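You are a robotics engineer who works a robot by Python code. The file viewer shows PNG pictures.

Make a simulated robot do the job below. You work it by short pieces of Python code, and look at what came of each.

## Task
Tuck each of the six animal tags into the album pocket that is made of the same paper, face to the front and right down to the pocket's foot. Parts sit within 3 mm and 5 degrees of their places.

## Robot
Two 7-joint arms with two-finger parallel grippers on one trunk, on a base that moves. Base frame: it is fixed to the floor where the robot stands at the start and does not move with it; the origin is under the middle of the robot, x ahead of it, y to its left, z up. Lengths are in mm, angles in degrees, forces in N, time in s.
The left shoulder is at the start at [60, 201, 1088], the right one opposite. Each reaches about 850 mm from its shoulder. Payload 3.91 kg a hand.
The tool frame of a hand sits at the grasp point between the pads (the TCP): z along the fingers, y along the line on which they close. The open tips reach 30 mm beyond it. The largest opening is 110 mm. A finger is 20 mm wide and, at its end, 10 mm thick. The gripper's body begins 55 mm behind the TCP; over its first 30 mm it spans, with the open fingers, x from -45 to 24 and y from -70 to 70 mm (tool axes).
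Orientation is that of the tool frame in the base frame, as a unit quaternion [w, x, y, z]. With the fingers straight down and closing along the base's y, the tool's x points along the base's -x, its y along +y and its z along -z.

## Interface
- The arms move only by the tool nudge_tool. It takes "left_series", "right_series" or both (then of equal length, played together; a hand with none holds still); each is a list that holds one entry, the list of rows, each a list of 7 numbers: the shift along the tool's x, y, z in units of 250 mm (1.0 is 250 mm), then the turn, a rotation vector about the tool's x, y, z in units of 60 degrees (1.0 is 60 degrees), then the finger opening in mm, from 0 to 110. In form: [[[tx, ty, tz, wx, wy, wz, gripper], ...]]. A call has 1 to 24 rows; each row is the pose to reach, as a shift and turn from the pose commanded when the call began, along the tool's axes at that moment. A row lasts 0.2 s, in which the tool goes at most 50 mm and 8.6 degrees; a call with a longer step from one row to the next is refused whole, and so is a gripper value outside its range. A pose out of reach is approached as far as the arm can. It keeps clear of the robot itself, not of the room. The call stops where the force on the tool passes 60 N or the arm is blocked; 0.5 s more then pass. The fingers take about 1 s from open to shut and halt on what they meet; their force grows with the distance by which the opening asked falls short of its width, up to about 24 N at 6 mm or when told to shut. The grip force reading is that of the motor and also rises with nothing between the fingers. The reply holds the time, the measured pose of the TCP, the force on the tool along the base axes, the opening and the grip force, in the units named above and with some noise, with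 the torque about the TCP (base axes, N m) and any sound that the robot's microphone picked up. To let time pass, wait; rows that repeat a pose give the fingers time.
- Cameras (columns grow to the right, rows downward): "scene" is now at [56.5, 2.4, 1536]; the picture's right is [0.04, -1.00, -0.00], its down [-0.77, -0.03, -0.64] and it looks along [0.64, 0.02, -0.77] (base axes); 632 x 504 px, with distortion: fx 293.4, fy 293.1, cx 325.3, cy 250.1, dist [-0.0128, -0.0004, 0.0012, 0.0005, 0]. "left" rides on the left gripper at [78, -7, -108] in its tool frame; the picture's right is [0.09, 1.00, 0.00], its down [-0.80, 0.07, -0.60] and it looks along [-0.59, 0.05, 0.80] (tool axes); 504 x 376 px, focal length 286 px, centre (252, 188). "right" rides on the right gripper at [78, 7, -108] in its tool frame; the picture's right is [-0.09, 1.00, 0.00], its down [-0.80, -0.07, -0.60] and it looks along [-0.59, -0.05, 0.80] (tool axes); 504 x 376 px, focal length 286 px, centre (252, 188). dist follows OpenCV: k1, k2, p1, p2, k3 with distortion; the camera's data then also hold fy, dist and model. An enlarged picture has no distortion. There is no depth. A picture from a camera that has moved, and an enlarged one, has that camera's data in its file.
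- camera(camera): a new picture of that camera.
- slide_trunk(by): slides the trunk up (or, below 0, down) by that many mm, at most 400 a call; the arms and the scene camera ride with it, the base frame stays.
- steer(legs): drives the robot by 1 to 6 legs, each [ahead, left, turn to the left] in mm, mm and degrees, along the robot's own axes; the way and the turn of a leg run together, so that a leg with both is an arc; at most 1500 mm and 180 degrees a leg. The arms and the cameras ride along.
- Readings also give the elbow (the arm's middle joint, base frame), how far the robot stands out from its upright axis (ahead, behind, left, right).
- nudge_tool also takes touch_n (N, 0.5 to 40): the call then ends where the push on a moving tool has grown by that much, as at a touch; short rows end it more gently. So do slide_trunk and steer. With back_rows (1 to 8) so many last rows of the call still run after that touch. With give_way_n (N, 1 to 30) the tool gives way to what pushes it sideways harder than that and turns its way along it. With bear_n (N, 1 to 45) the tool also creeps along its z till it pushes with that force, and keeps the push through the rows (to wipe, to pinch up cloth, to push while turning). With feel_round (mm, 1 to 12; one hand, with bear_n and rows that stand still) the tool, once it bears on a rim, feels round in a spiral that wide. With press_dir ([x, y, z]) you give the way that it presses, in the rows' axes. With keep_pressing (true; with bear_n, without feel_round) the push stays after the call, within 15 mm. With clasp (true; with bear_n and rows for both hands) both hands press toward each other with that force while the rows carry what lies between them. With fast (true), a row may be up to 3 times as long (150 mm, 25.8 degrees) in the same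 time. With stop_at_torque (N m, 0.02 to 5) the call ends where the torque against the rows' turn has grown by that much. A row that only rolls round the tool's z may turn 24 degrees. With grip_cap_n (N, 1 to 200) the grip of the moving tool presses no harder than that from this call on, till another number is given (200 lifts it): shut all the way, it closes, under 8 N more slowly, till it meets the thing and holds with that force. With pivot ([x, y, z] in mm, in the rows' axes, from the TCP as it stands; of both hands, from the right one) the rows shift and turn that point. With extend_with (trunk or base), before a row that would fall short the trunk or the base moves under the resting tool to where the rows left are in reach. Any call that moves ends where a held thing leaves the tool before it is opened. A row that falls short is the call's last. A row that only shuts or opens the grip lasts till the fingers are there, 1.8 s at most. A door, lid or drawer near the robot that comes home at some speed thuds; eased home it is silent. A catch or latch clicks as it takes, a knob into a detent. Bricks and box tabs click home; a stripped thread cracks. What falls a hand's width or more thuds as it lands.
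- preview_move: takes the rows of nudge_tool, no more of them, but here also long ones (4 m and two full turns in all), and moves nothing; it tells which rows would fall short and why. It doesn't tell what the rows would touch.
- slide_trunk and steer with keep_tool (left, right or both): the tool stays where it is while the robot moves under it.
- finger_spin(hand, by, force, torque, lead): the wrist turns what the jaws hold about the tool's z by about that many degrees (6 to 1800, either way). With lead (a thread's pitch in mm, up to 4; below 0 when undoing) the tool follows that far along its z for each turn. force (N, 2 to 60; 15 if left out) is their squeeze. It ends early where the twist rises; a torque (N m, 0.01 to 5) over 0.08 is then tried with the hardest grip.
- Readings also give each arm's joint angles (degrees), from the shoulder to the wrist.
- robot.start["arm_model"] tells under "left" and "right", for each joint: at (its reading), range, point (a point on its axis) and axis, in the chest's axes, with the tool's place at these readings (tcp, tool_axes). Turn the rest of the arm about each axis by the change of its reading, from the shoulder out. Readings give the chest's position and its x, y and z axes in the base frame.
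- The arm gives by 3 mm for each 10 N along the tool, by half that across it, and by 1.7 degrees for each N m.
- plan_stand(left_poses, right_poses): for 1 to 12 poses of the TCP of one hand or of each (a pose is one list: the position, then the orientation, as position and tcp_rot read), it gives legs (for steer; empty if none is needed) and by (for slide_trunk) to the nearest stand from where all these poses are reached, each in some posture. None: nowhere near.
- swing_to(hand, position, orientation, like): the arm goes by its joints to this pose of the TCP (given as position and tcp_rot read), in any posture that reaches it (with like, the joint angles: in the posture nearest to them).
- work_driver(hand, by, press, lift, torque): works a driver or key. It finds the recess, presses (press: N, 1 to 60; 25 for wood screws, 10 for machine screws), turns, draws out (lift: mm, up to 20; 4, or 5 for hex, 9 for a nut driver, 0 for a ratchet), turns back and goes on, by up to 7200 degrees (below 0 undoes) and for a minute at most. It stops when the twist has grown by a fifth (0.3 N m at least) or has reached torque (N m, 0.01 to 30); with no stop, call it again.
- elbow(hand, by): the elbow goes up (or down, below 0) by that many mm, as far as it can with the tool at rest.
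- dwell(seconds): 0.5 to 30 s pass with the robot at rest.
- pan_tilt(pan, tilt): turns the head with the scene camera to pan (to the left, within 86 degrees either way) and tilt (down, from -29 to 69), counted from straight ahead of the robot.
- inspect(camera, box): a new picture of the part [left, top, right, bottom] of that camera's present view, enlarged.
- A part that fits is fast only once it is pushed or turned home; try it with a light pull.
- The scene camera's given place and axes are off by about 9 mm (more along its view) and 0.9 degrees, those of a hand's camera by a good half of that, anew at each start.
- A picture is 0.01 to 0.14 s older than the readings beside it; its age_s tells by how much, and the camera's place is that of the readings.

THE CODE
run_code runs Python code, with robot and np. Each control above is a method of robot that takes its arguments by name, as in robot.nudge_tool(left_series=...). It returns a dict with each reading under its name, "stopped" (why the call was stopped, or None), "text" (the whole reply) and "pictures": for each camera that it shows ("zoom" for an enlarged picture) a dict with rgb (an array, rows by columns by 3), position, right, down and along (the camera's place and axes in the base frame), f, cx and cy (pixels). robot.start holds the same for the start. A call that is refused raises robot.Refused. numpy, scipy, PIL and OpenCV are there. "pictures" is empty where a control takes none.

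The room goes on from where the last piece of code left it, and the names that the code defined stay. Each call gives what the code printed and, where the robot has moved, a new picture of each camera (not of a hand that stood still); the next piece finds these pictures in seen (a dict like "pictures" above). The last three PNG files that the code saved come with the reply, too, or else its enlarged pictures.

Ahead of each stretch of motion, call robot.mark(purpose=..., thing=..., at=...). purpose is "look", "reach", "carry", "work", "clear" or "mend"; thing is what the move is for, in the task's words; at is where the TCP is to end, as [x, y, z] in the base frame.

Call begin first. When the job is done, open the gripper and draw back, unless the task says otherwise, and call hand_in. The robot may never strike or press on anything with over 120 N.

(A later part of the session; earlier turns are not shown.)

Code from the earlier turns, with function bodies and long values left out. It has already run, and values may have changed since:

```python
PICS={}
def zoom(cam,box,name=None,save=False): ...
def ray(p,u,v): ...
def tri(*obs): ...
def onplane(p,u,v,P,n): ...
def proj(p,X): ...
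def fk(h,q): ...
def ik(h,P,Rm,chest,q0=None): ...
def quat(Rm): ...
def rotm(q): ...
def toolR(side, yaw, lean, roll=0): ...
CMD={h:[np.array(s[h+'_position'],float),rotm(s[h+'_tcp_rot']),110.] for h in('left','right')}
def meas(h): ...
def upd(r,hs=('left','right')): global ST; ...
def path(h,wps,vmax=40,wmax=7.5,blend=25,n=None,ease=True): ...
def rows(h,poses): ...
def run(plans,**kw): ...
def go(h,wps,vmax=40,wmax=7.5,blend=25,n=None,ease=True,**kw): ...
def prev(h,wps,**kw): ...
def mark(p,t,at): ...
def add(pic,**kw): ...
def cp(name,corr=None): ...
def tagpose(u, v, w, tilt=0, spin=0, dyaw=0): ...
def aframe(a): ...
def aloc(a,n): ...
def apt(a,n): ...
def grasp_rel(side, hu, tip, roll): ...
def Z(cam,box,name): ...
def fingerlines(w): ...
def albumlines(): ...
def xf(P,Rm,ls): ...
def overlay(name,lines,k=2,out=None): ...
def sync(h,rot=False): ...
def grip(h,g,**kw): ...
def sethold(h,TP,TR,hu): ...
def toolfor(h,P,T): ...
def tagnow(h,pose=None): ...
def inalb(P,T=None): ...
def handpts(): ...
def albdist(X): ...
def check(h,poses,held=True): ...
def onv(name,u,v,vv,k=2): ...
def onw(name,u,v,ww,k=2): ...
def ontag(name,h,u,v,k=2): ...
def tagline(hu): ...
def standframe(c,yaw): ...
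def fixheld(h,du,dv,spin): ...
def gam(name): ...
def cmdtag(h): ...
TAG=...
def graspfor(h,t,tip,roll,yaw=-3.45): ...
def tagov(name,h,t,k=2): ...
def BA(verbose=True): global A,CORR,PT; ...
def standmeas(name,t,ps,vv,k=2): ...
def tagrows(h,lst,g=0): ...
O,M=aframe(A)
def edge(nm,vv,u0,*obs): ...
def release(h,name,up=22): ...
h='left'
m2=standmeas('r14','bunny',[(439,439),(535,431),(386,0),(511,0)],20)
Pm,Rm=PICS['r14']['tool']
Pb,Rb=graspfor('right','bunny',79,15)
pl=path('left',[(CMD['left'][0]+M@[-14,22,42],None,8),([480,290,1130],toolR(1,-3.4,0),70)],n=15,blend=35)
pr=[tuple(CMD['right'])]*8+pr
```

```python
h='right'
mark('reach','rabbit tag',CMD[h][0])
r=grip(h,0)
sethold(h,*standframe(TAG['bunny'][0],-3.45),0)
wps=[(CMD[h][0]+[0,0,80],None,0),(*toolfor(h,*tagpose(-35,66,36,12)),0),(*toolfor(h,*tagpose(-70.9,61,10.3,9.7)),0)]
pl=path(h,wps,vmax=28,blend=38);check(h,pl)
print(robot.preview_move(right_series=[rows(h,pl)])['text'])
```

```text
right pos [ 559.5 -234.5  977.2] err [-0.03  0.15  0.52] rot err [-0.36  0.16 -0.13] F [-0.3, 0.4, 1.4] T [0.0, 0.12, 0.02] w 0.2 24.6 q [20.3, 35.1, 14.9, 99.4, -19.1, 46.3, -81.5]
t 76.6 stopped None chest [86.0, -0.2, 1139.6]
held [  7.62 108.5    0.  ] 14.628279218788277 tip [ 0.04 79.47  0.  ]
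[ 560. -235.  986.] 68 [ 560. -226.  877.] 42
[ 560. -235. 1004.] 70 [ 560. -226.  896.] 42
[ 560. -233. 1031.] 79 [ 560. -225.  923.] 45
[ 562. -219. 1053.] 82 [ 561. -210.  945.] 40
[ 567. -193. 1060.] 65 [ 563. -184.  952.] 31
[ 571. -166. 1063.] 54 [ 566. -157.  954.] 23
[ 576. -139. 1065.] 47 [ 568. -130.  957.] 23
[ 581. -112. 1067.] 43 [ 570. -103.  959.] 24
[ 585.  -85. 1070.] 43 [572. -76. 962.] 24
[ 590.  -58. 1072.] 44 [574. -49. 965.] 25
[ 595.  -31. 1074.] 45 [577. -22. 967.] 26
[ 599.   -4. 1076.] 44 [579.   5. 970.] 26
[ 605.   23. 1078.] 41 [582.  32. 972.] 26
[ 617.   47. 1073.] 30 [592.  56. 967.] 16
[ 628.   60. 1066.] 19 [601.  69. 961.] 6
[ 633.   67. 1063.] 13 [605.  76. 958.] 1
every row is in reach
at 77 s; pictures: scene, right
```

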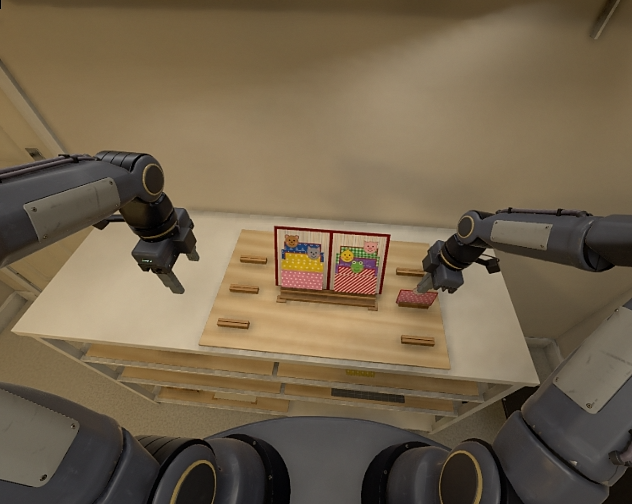

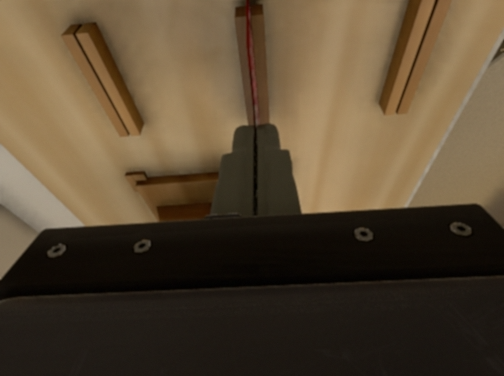

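```python
mark('carry','rabbit tag',pl[-1][0])
r=run({h:pl});print(inalb(*tagnow(h)))
Z('right',[206,0,290,63],'r16');gam('r16');Z('right',[210,62,300,129],'r17');gam('r17');Z('scene',[262,222,342,294],'s32');gam('s32')
```

```text
right pos [ 635.6   65.5 1061.4] err [ 2.41 -1.17 -1.74] rot err [-0.13 -0.31 -0.42] F [0.0, 0.3, 0.1] T [0.01, -0.01, -0.01] w 0.1 23.8 q [-16.5, 63.5, 18.7, 50.6, -14.3, 81.8, -51.1]
t 81.0 stopped None chest [87.8, 0.5, 1139.9]
(array([-69.87,  60.58,   6.66]), array([-0.44, 10.02, -0.08]))
at 81 s; pictures: scene, right, r16.png, r17.png, s32.png
```

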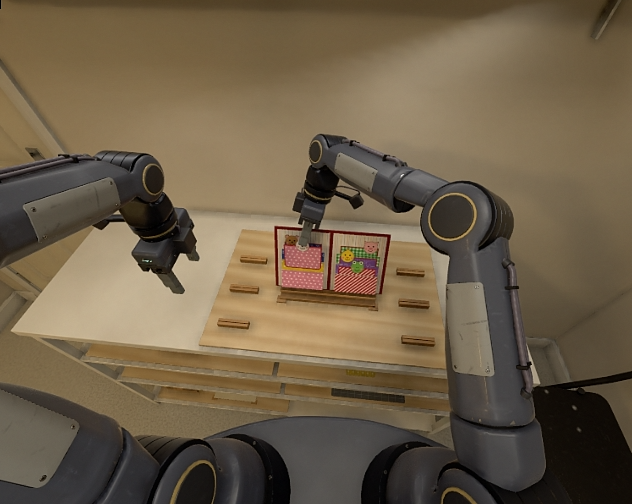

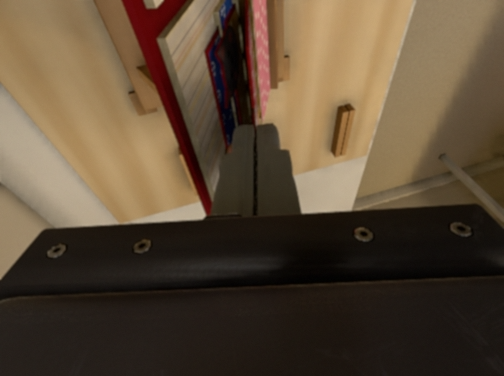

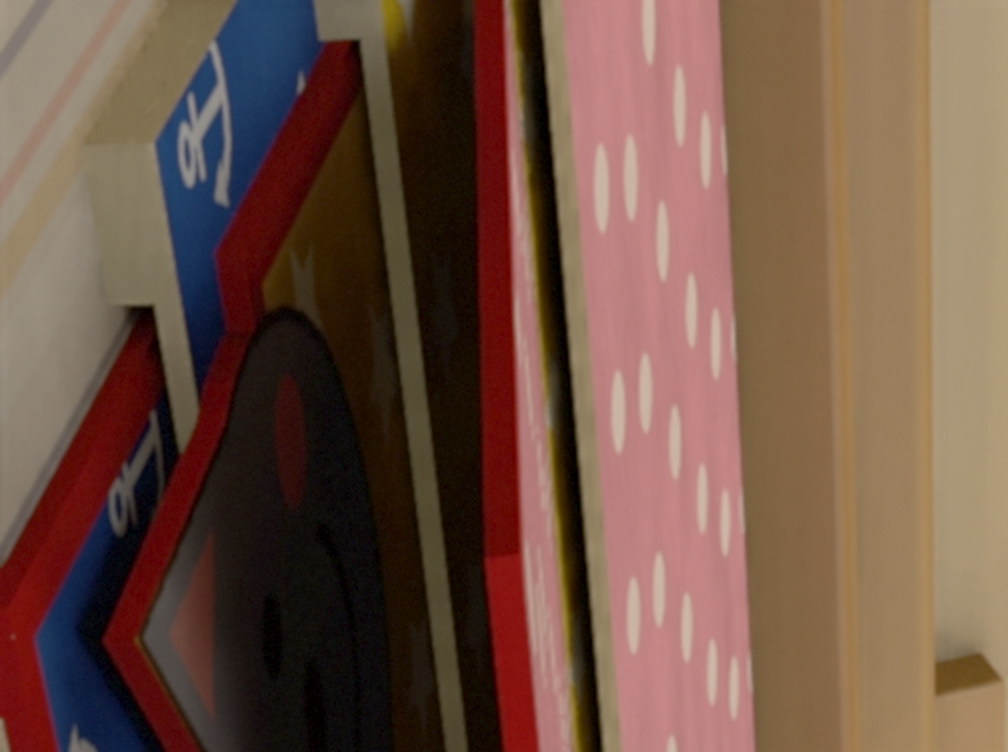

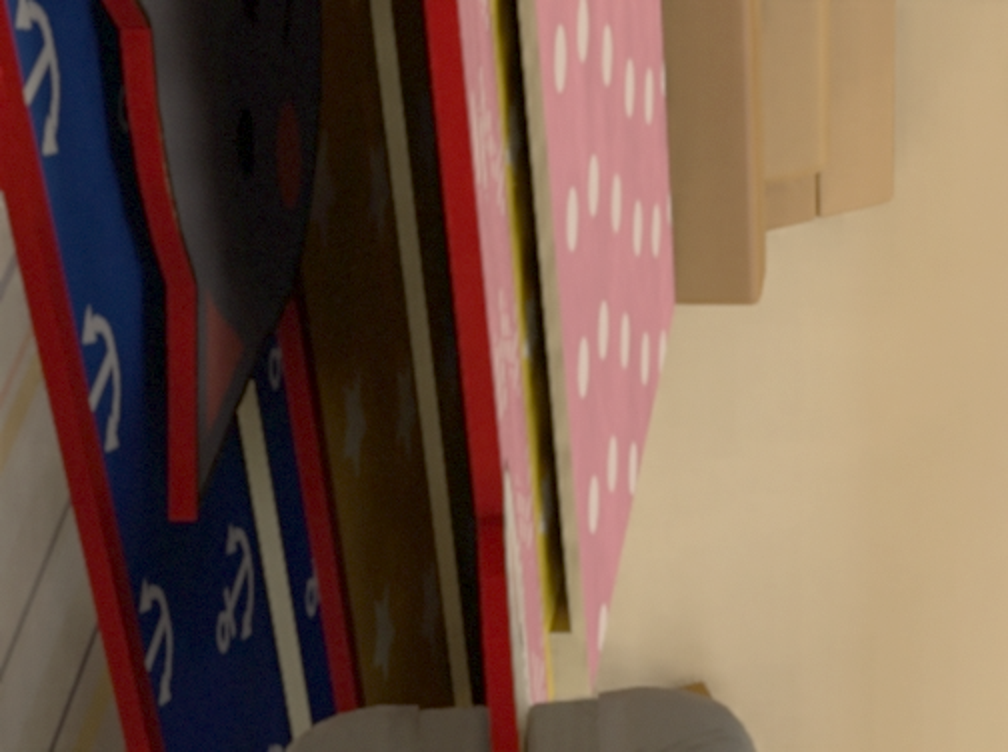

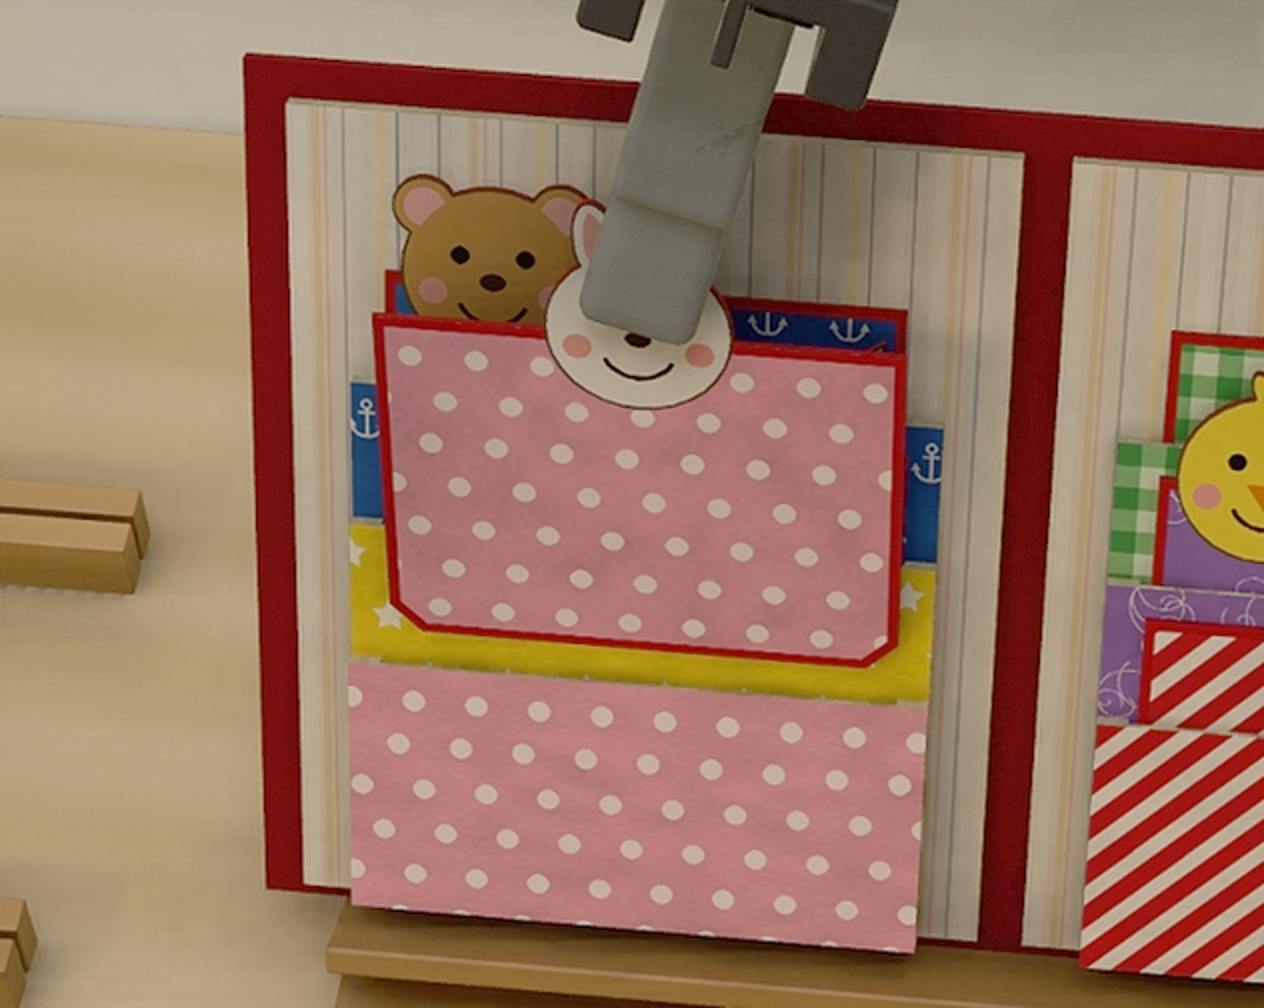

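```python
for q,w in[((372,313),20.5),((907,355),20.5),((391,602),8.5),((898,643),8.5),((422,630),7.5),((865,668),7.5),((349,663),8.8),((927,707),8.8)]:print(q,onw('s32',*q,w))
vb=onw('s32',643,649,7.5)[1]
edge('tag',vb,-71,('r16',515,50),('r16',577,752),('r17',487,0),('r17',543,600))
edge('pink',54,-71,('r16',561,0),('r16',622,752),('r17',536,0),('r17',589,695))
edge('tagtop',vb+71,-40,('r16',521,555),('r16',536,752),('r17',456,0),('r17',501,460))
edge('yellow',81.8,-71,('r16',379,0),('r16',467,752),('r17',389,0),('r17',471,705))
print(vb,cmdtag(h))
```

```text
(372, 313) [-117.72  132.22   20.5 ]
(907, 355) [-22.05 132.07  20.5 ]
(391, 602) [-117.61   67.5     8.5 ]
(898, 643) [-22.16  67.49   8.5 ]
(422, 630) [-112.    61.5    7.5]
(865, 668) [-28.2   61.06   7.5 ]
(349, 663) [-125.74   53.85    8.8 ]
(927, 707) [-16.15  54.54   8.8 ]
tag w at centre 6.39 slope 0.51 deg u [ -30.  -67.  -66. -112.] res [ 0.05  0.15 -0.24  0.04]
pink w at centre 7.80 slope 0.31 deg u [ -31.  -71.  -70. -126.] res [-0.06  0.03  0.08 -0.05]
tagtop w at centre 19.84 slope 0.44 deg u [-23. -30. -30. -51.] res [ 0.07 -0.08 -0.01  0.02]
yellow w at centre 4.88 slope 0.24 deg u [ -21.  -56.  -56. -105.] res [-0.01  0.02 -0.01 -0.01]
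61.27012321297387 (array([-70.9,  61. ,  10.3]), array([0. , 9.7, 0. ]))
at 81 s; pictures: none, as the robot has not moved
```

```python
pl=tagrows(h,[(-71.4,59.5,10.2,9.6,.2,.1),(-71.9,57,10.0,9.4,.35,.23),(-71.9,54,9.9,9.3,.35,.23),(-71.9,51.2,9.9,9.2,.35,.23),(-71.9,49.2,9.9,9.0,.35,.23)])
mark('carry','rabbit tag',pl[-1][0])
r=run({h:pl},touch_n=3);print(inalb(*tagnow(h)))
Z('right',[206,0,290,63],'r18');gam('r18');Z('right',[140,62,320,197],'r19');gam('r19');Z('scene',[262,222,342,294],'s33');gam('s33')
```

```text
right pos [ 630.1   67.9 1050.4] err [ 0.13 -0.56 -1.55] rot err [-0.25 -0.34 -0.25] F [0.0, 0.4, -0.6] T [0.03, 0.0, 0.02] w 0.1 23.9 q [-16.4, 64.1, 18.5, 51.8, -14.4, 80.8, -51.0]
t 82.3 stopped None chest [87.9, 0.5, 1139.9]
(array([-71.06,  47.95,   8.41]), array([-0.08,  9.35,  0.46]))
at 82 s; pictures: scene, right, r18.png, r19.png, s33.png
```

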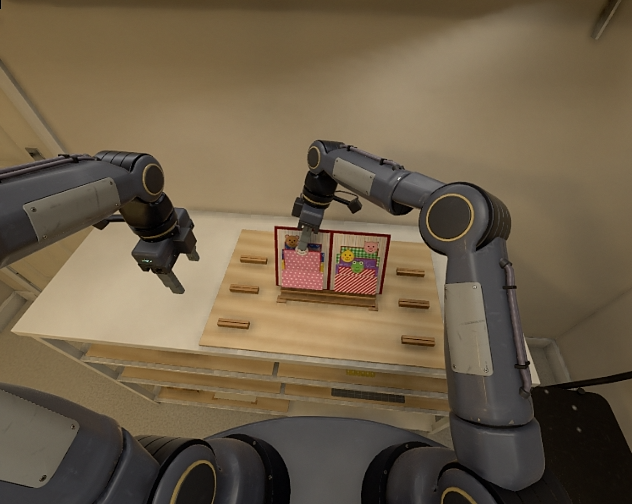

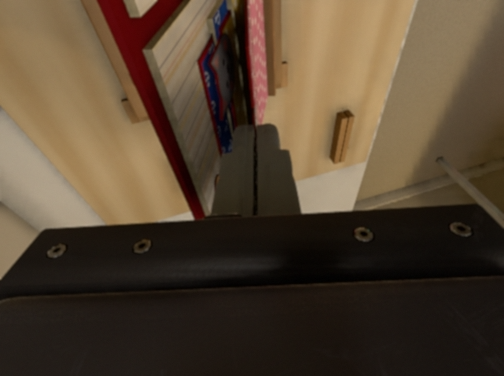

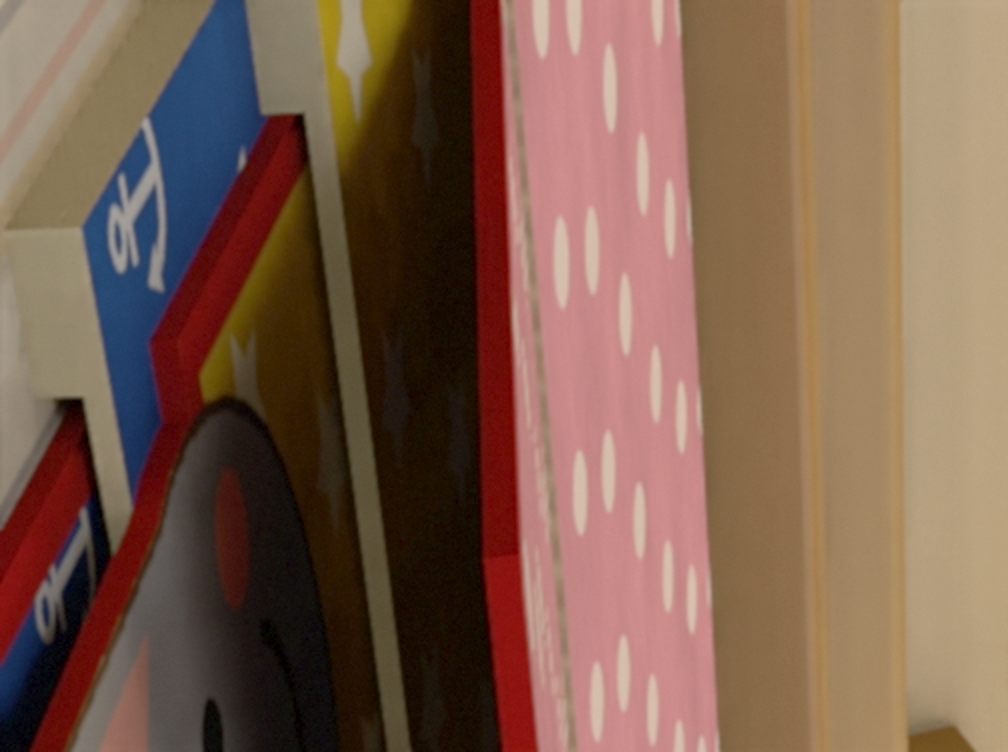

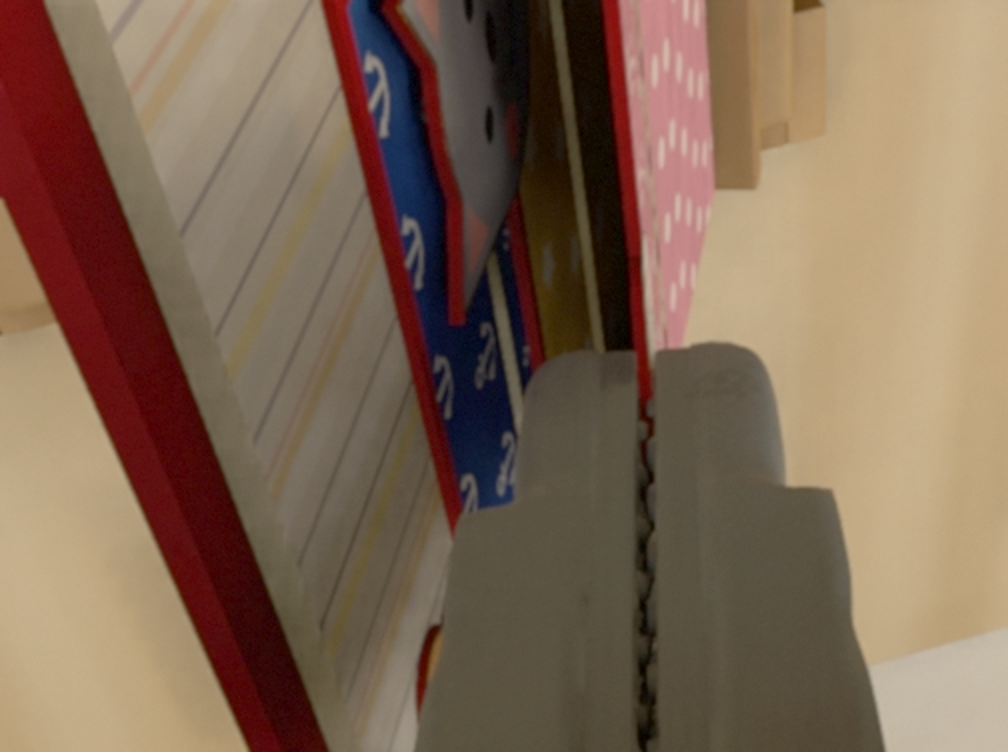

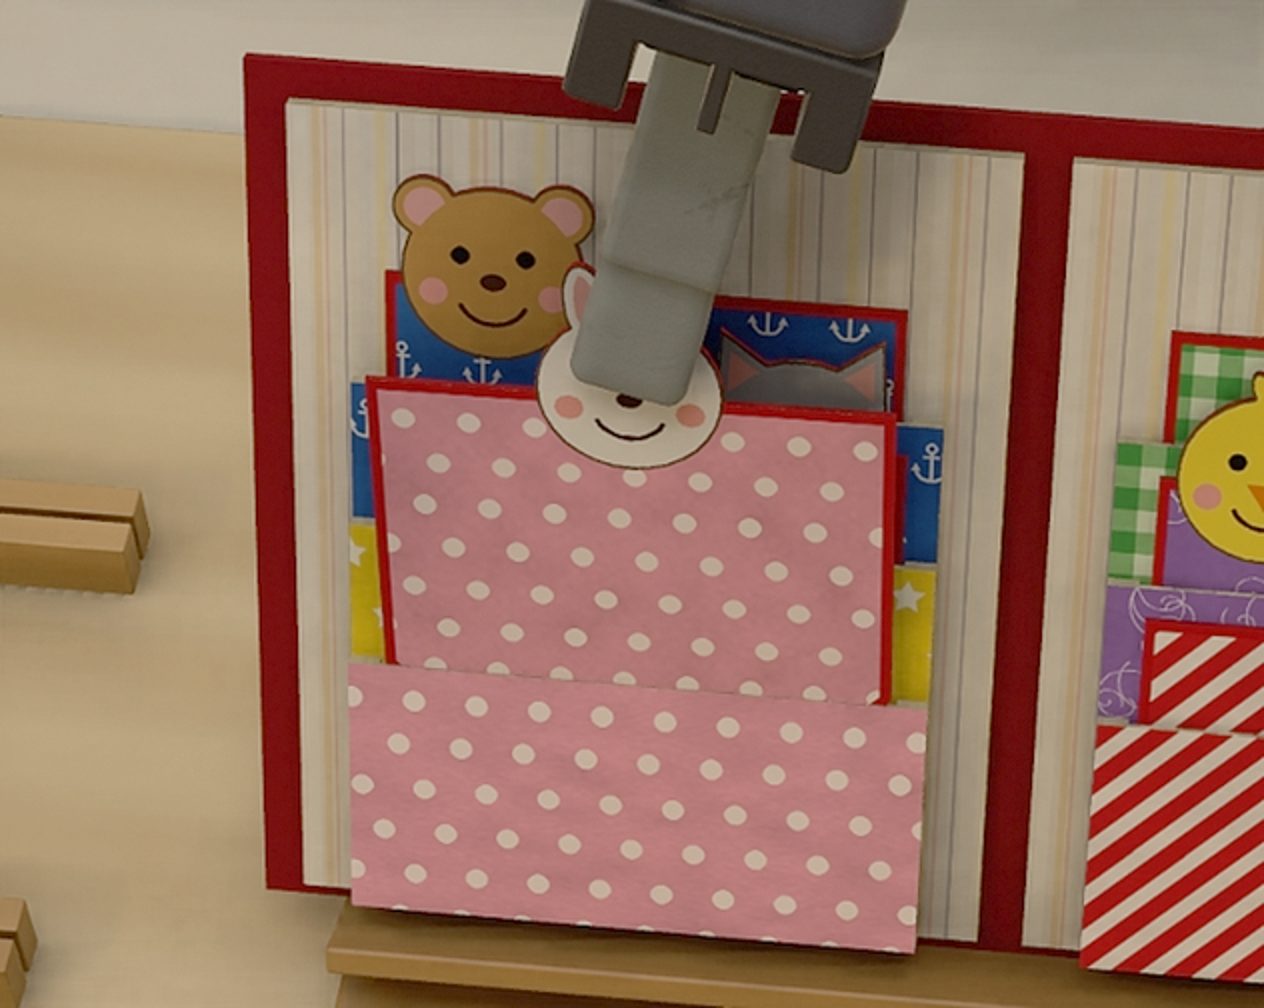

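```python
r=release(h,'rabbit tag',34)
Z('scene',[262,215,342,295],'s34');gam('s34')
Z('right',[196,0,306,82],'r20');gam('r20')
```

```text
right pos [ 632.    70.7 1050.3] err [ 2.03  2.24 -1.65] rot err [-0.34  0.11 -0.43] F [0.6, 0.5, 0.7] T [-0.01, 0.0, 0.01] w 6.4 0.4 q [-16.6, 64.6, 18.5, 50.8, -14.3, 81.7, -51.0]
t 83.2 stopped None chest [87.9, 0.5, 1139.9]
right pos [ 639.8   60.8 1081.9] err [ 1.21  1.26 -1.71] rot err [-0.41  0.17 -0.33] F [0.1, -1.0, 0.2] T [0.0, -0.01, -0.02] w 6.4 0.2 q [-17.0, 63.6, 18.7, 46.1, -13.9, 87.2, -51.6]
t 84.5 stopped None chest [87.8, 0.5, 1139.9]
at 85 s; pictures: scene, right, s34.png, r20.png
```

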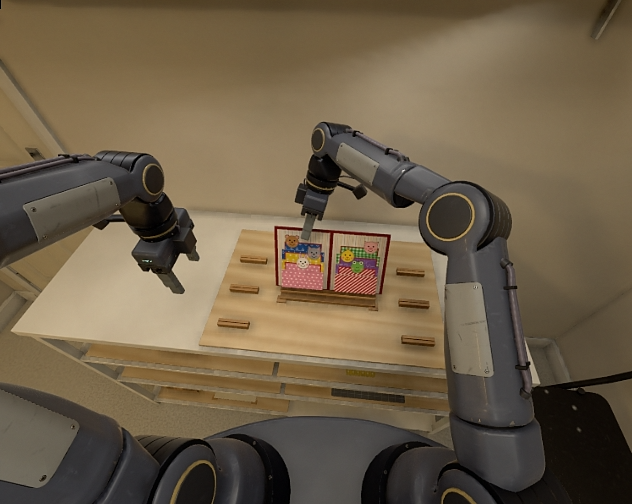

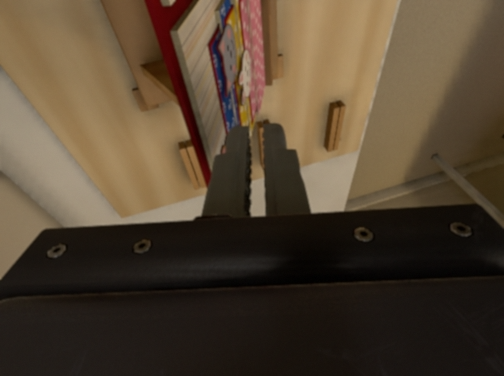

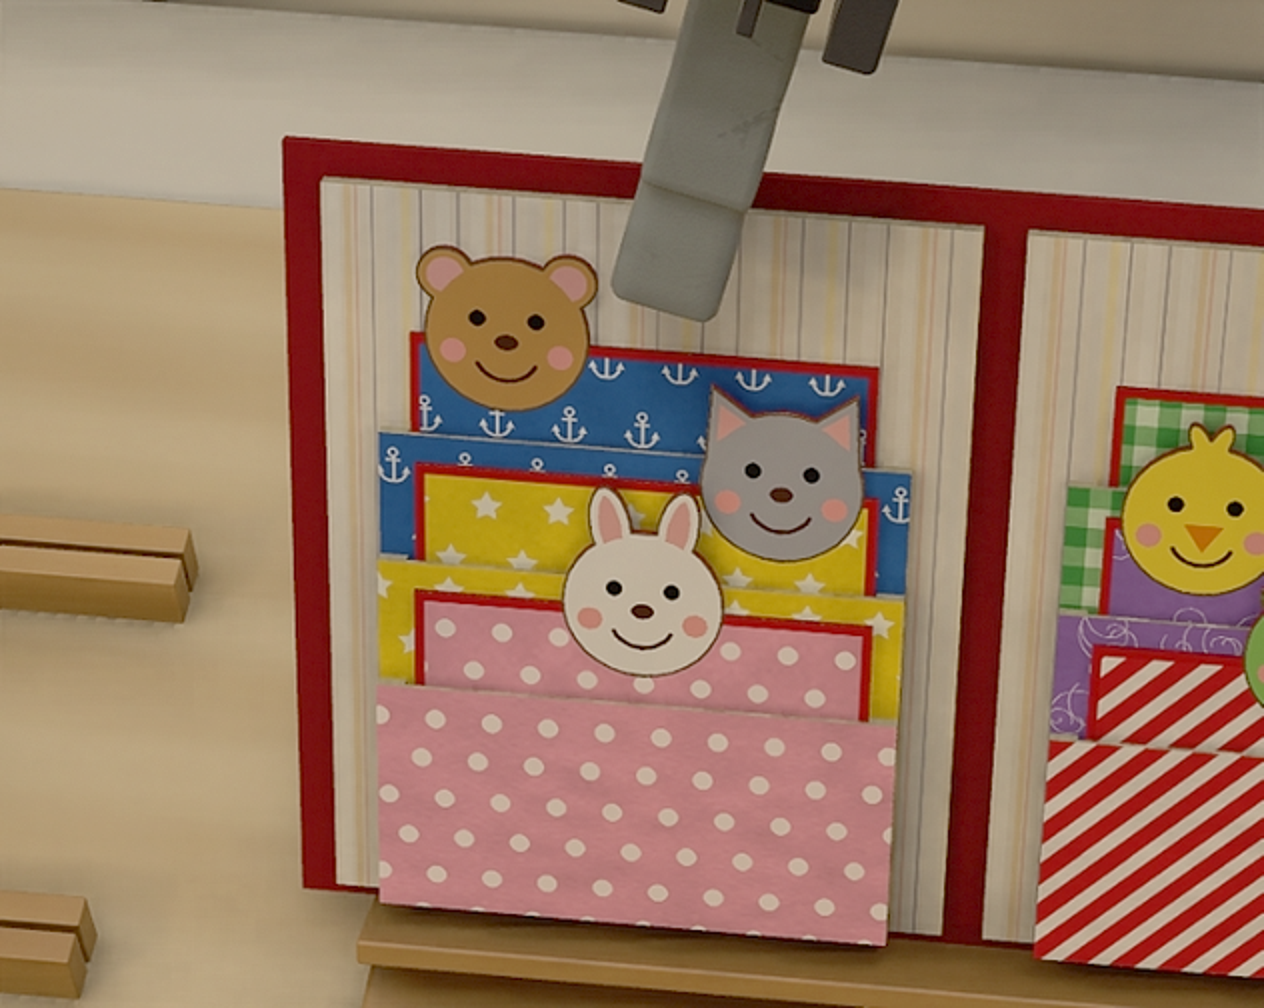

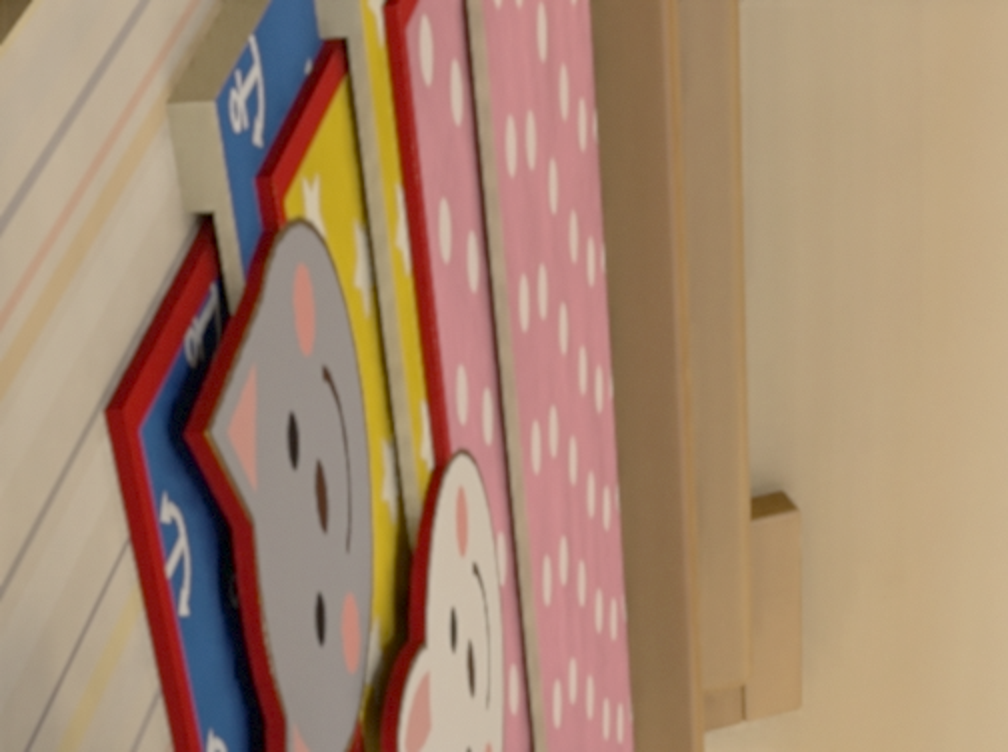

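```python
for q,w in[((415,590),7.2),((872,626),7.2),((378,685),8.8),((896,724),8.8),((379,903),8.8),((886,945),8.8)]:print(q,onw('s34',*q,w))
pr=path('right',[(CMD['right'][0]+M@[14,20,42],None,8),([460,-280,1140],toolR(-1,-3.4,0),70)],n=14,blend=35)
assert min(albdist(P+handpts()@R_.T) for P,R_,_ in pr)>15
mark('clear','album',pr[-1][0])
r=run({'right':pr})
Z('scene',[268,218,398,318],'s35');gam('s35')
ls=albumlines()
for u,i,hu in[(-70.9,2,-28),(-70.9,1,28),(-70.9,0,0),(70.9,2,28),(70.9,1,-28),(70.9,0,0)]:
    ls+=xf(*tagpose(u,4+i*A['dv'],(2-i)*A['t']+1.3),tagline(hu)[:1])
overlay('s35',ls)
```

```text
(415, 590) [-117.8   76.1    7.2]
(872, 626) [-22.46  76.26   7.2 ]
(378, 685) [-125.6    53.72    8.8 ]
(896, 724) [-16.4   54.51   8.8 ]
(379, 903) [-126.29   -0.2     8.8 ]
(886, 945) [-16.17   0.06   8.8 ]
right pos [ 459.8 -280.7 1140.4] err [-0.2 -0.7  0.4] rot err [-0.41 -0.07 -0.16] F [0.4, 0.3, 0.8] T [0.02, -0.04, 0.02] w 68.5 0.1 q [10.2, 4.2, 10.4, 108.0, -22.7, 69.3, -77.9]
t 87.9 stopped None chest [85.8, 0.4, 1140.1]
at 88 s; pictures: scene, right, s35.png, ov_s35.png
```

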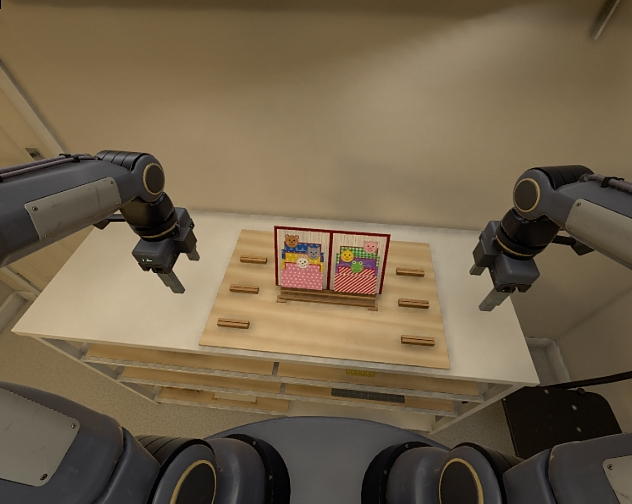

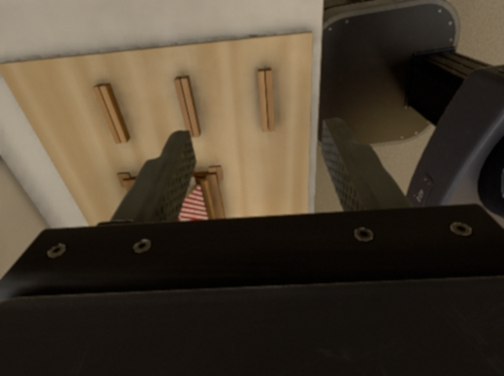

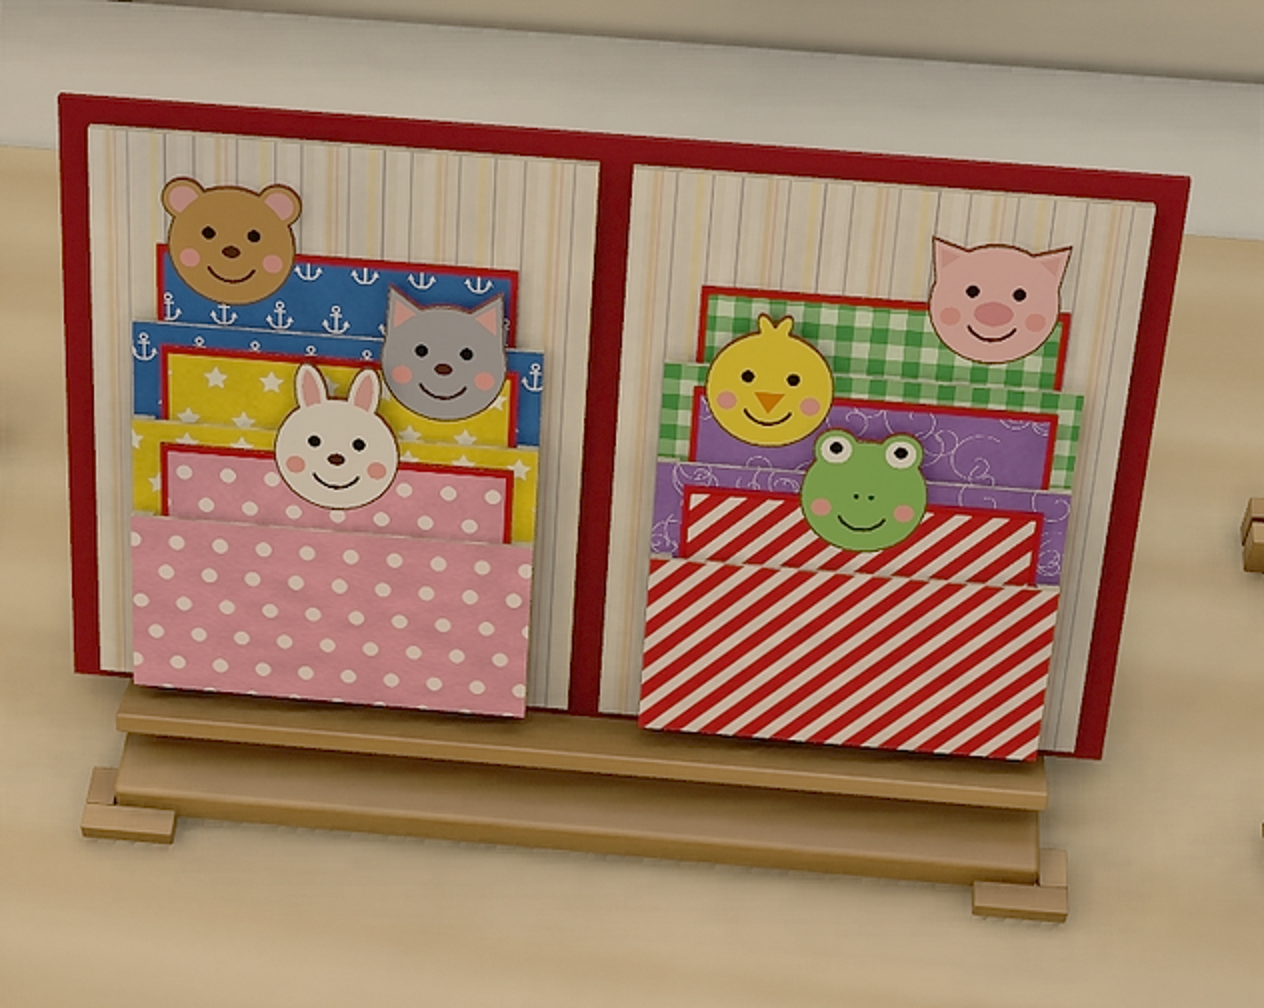

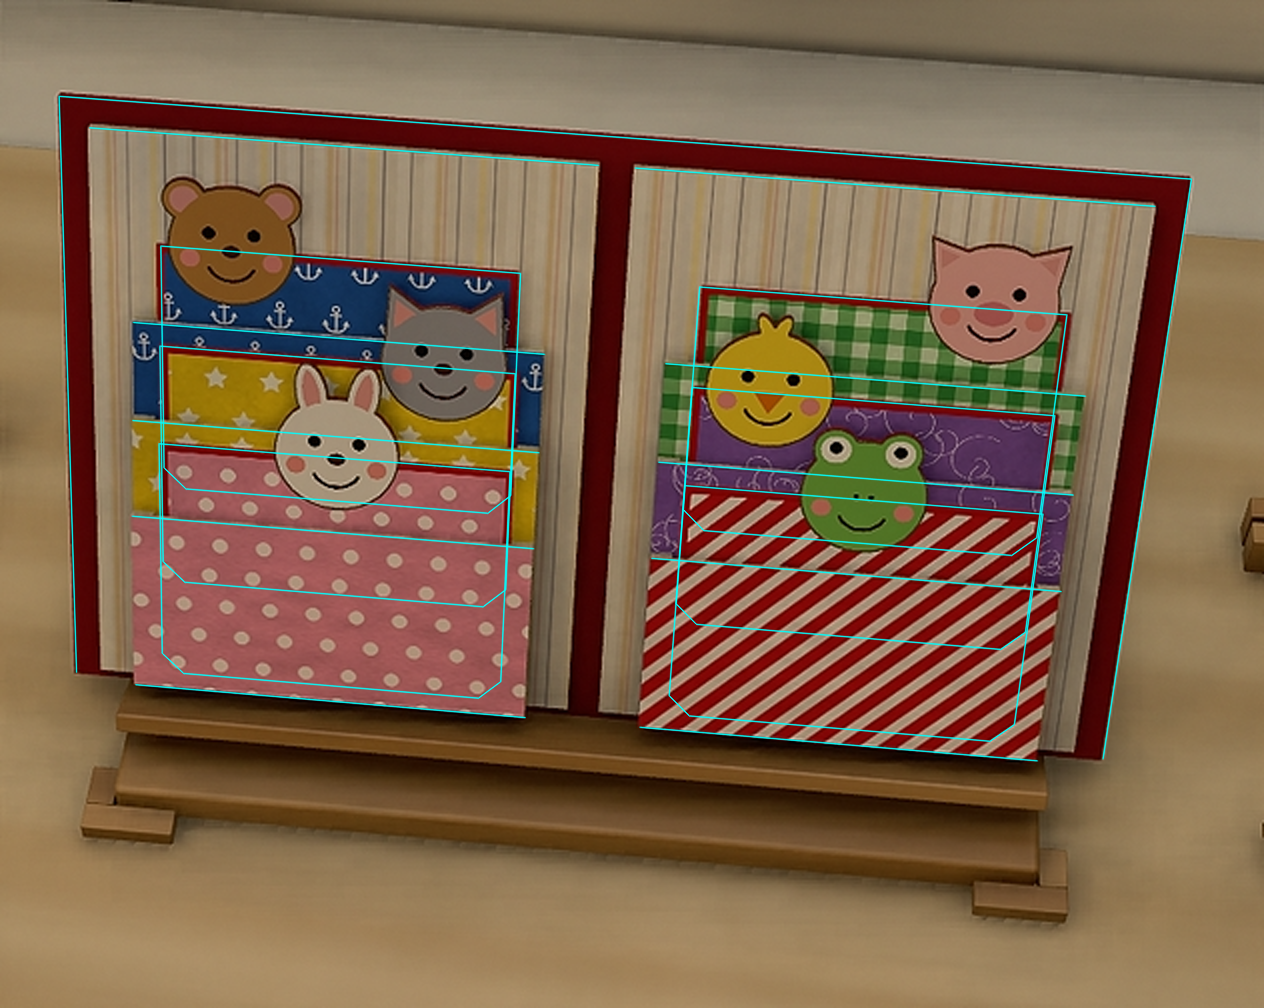

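Request:
hand_in()

```text
Handed in.
```

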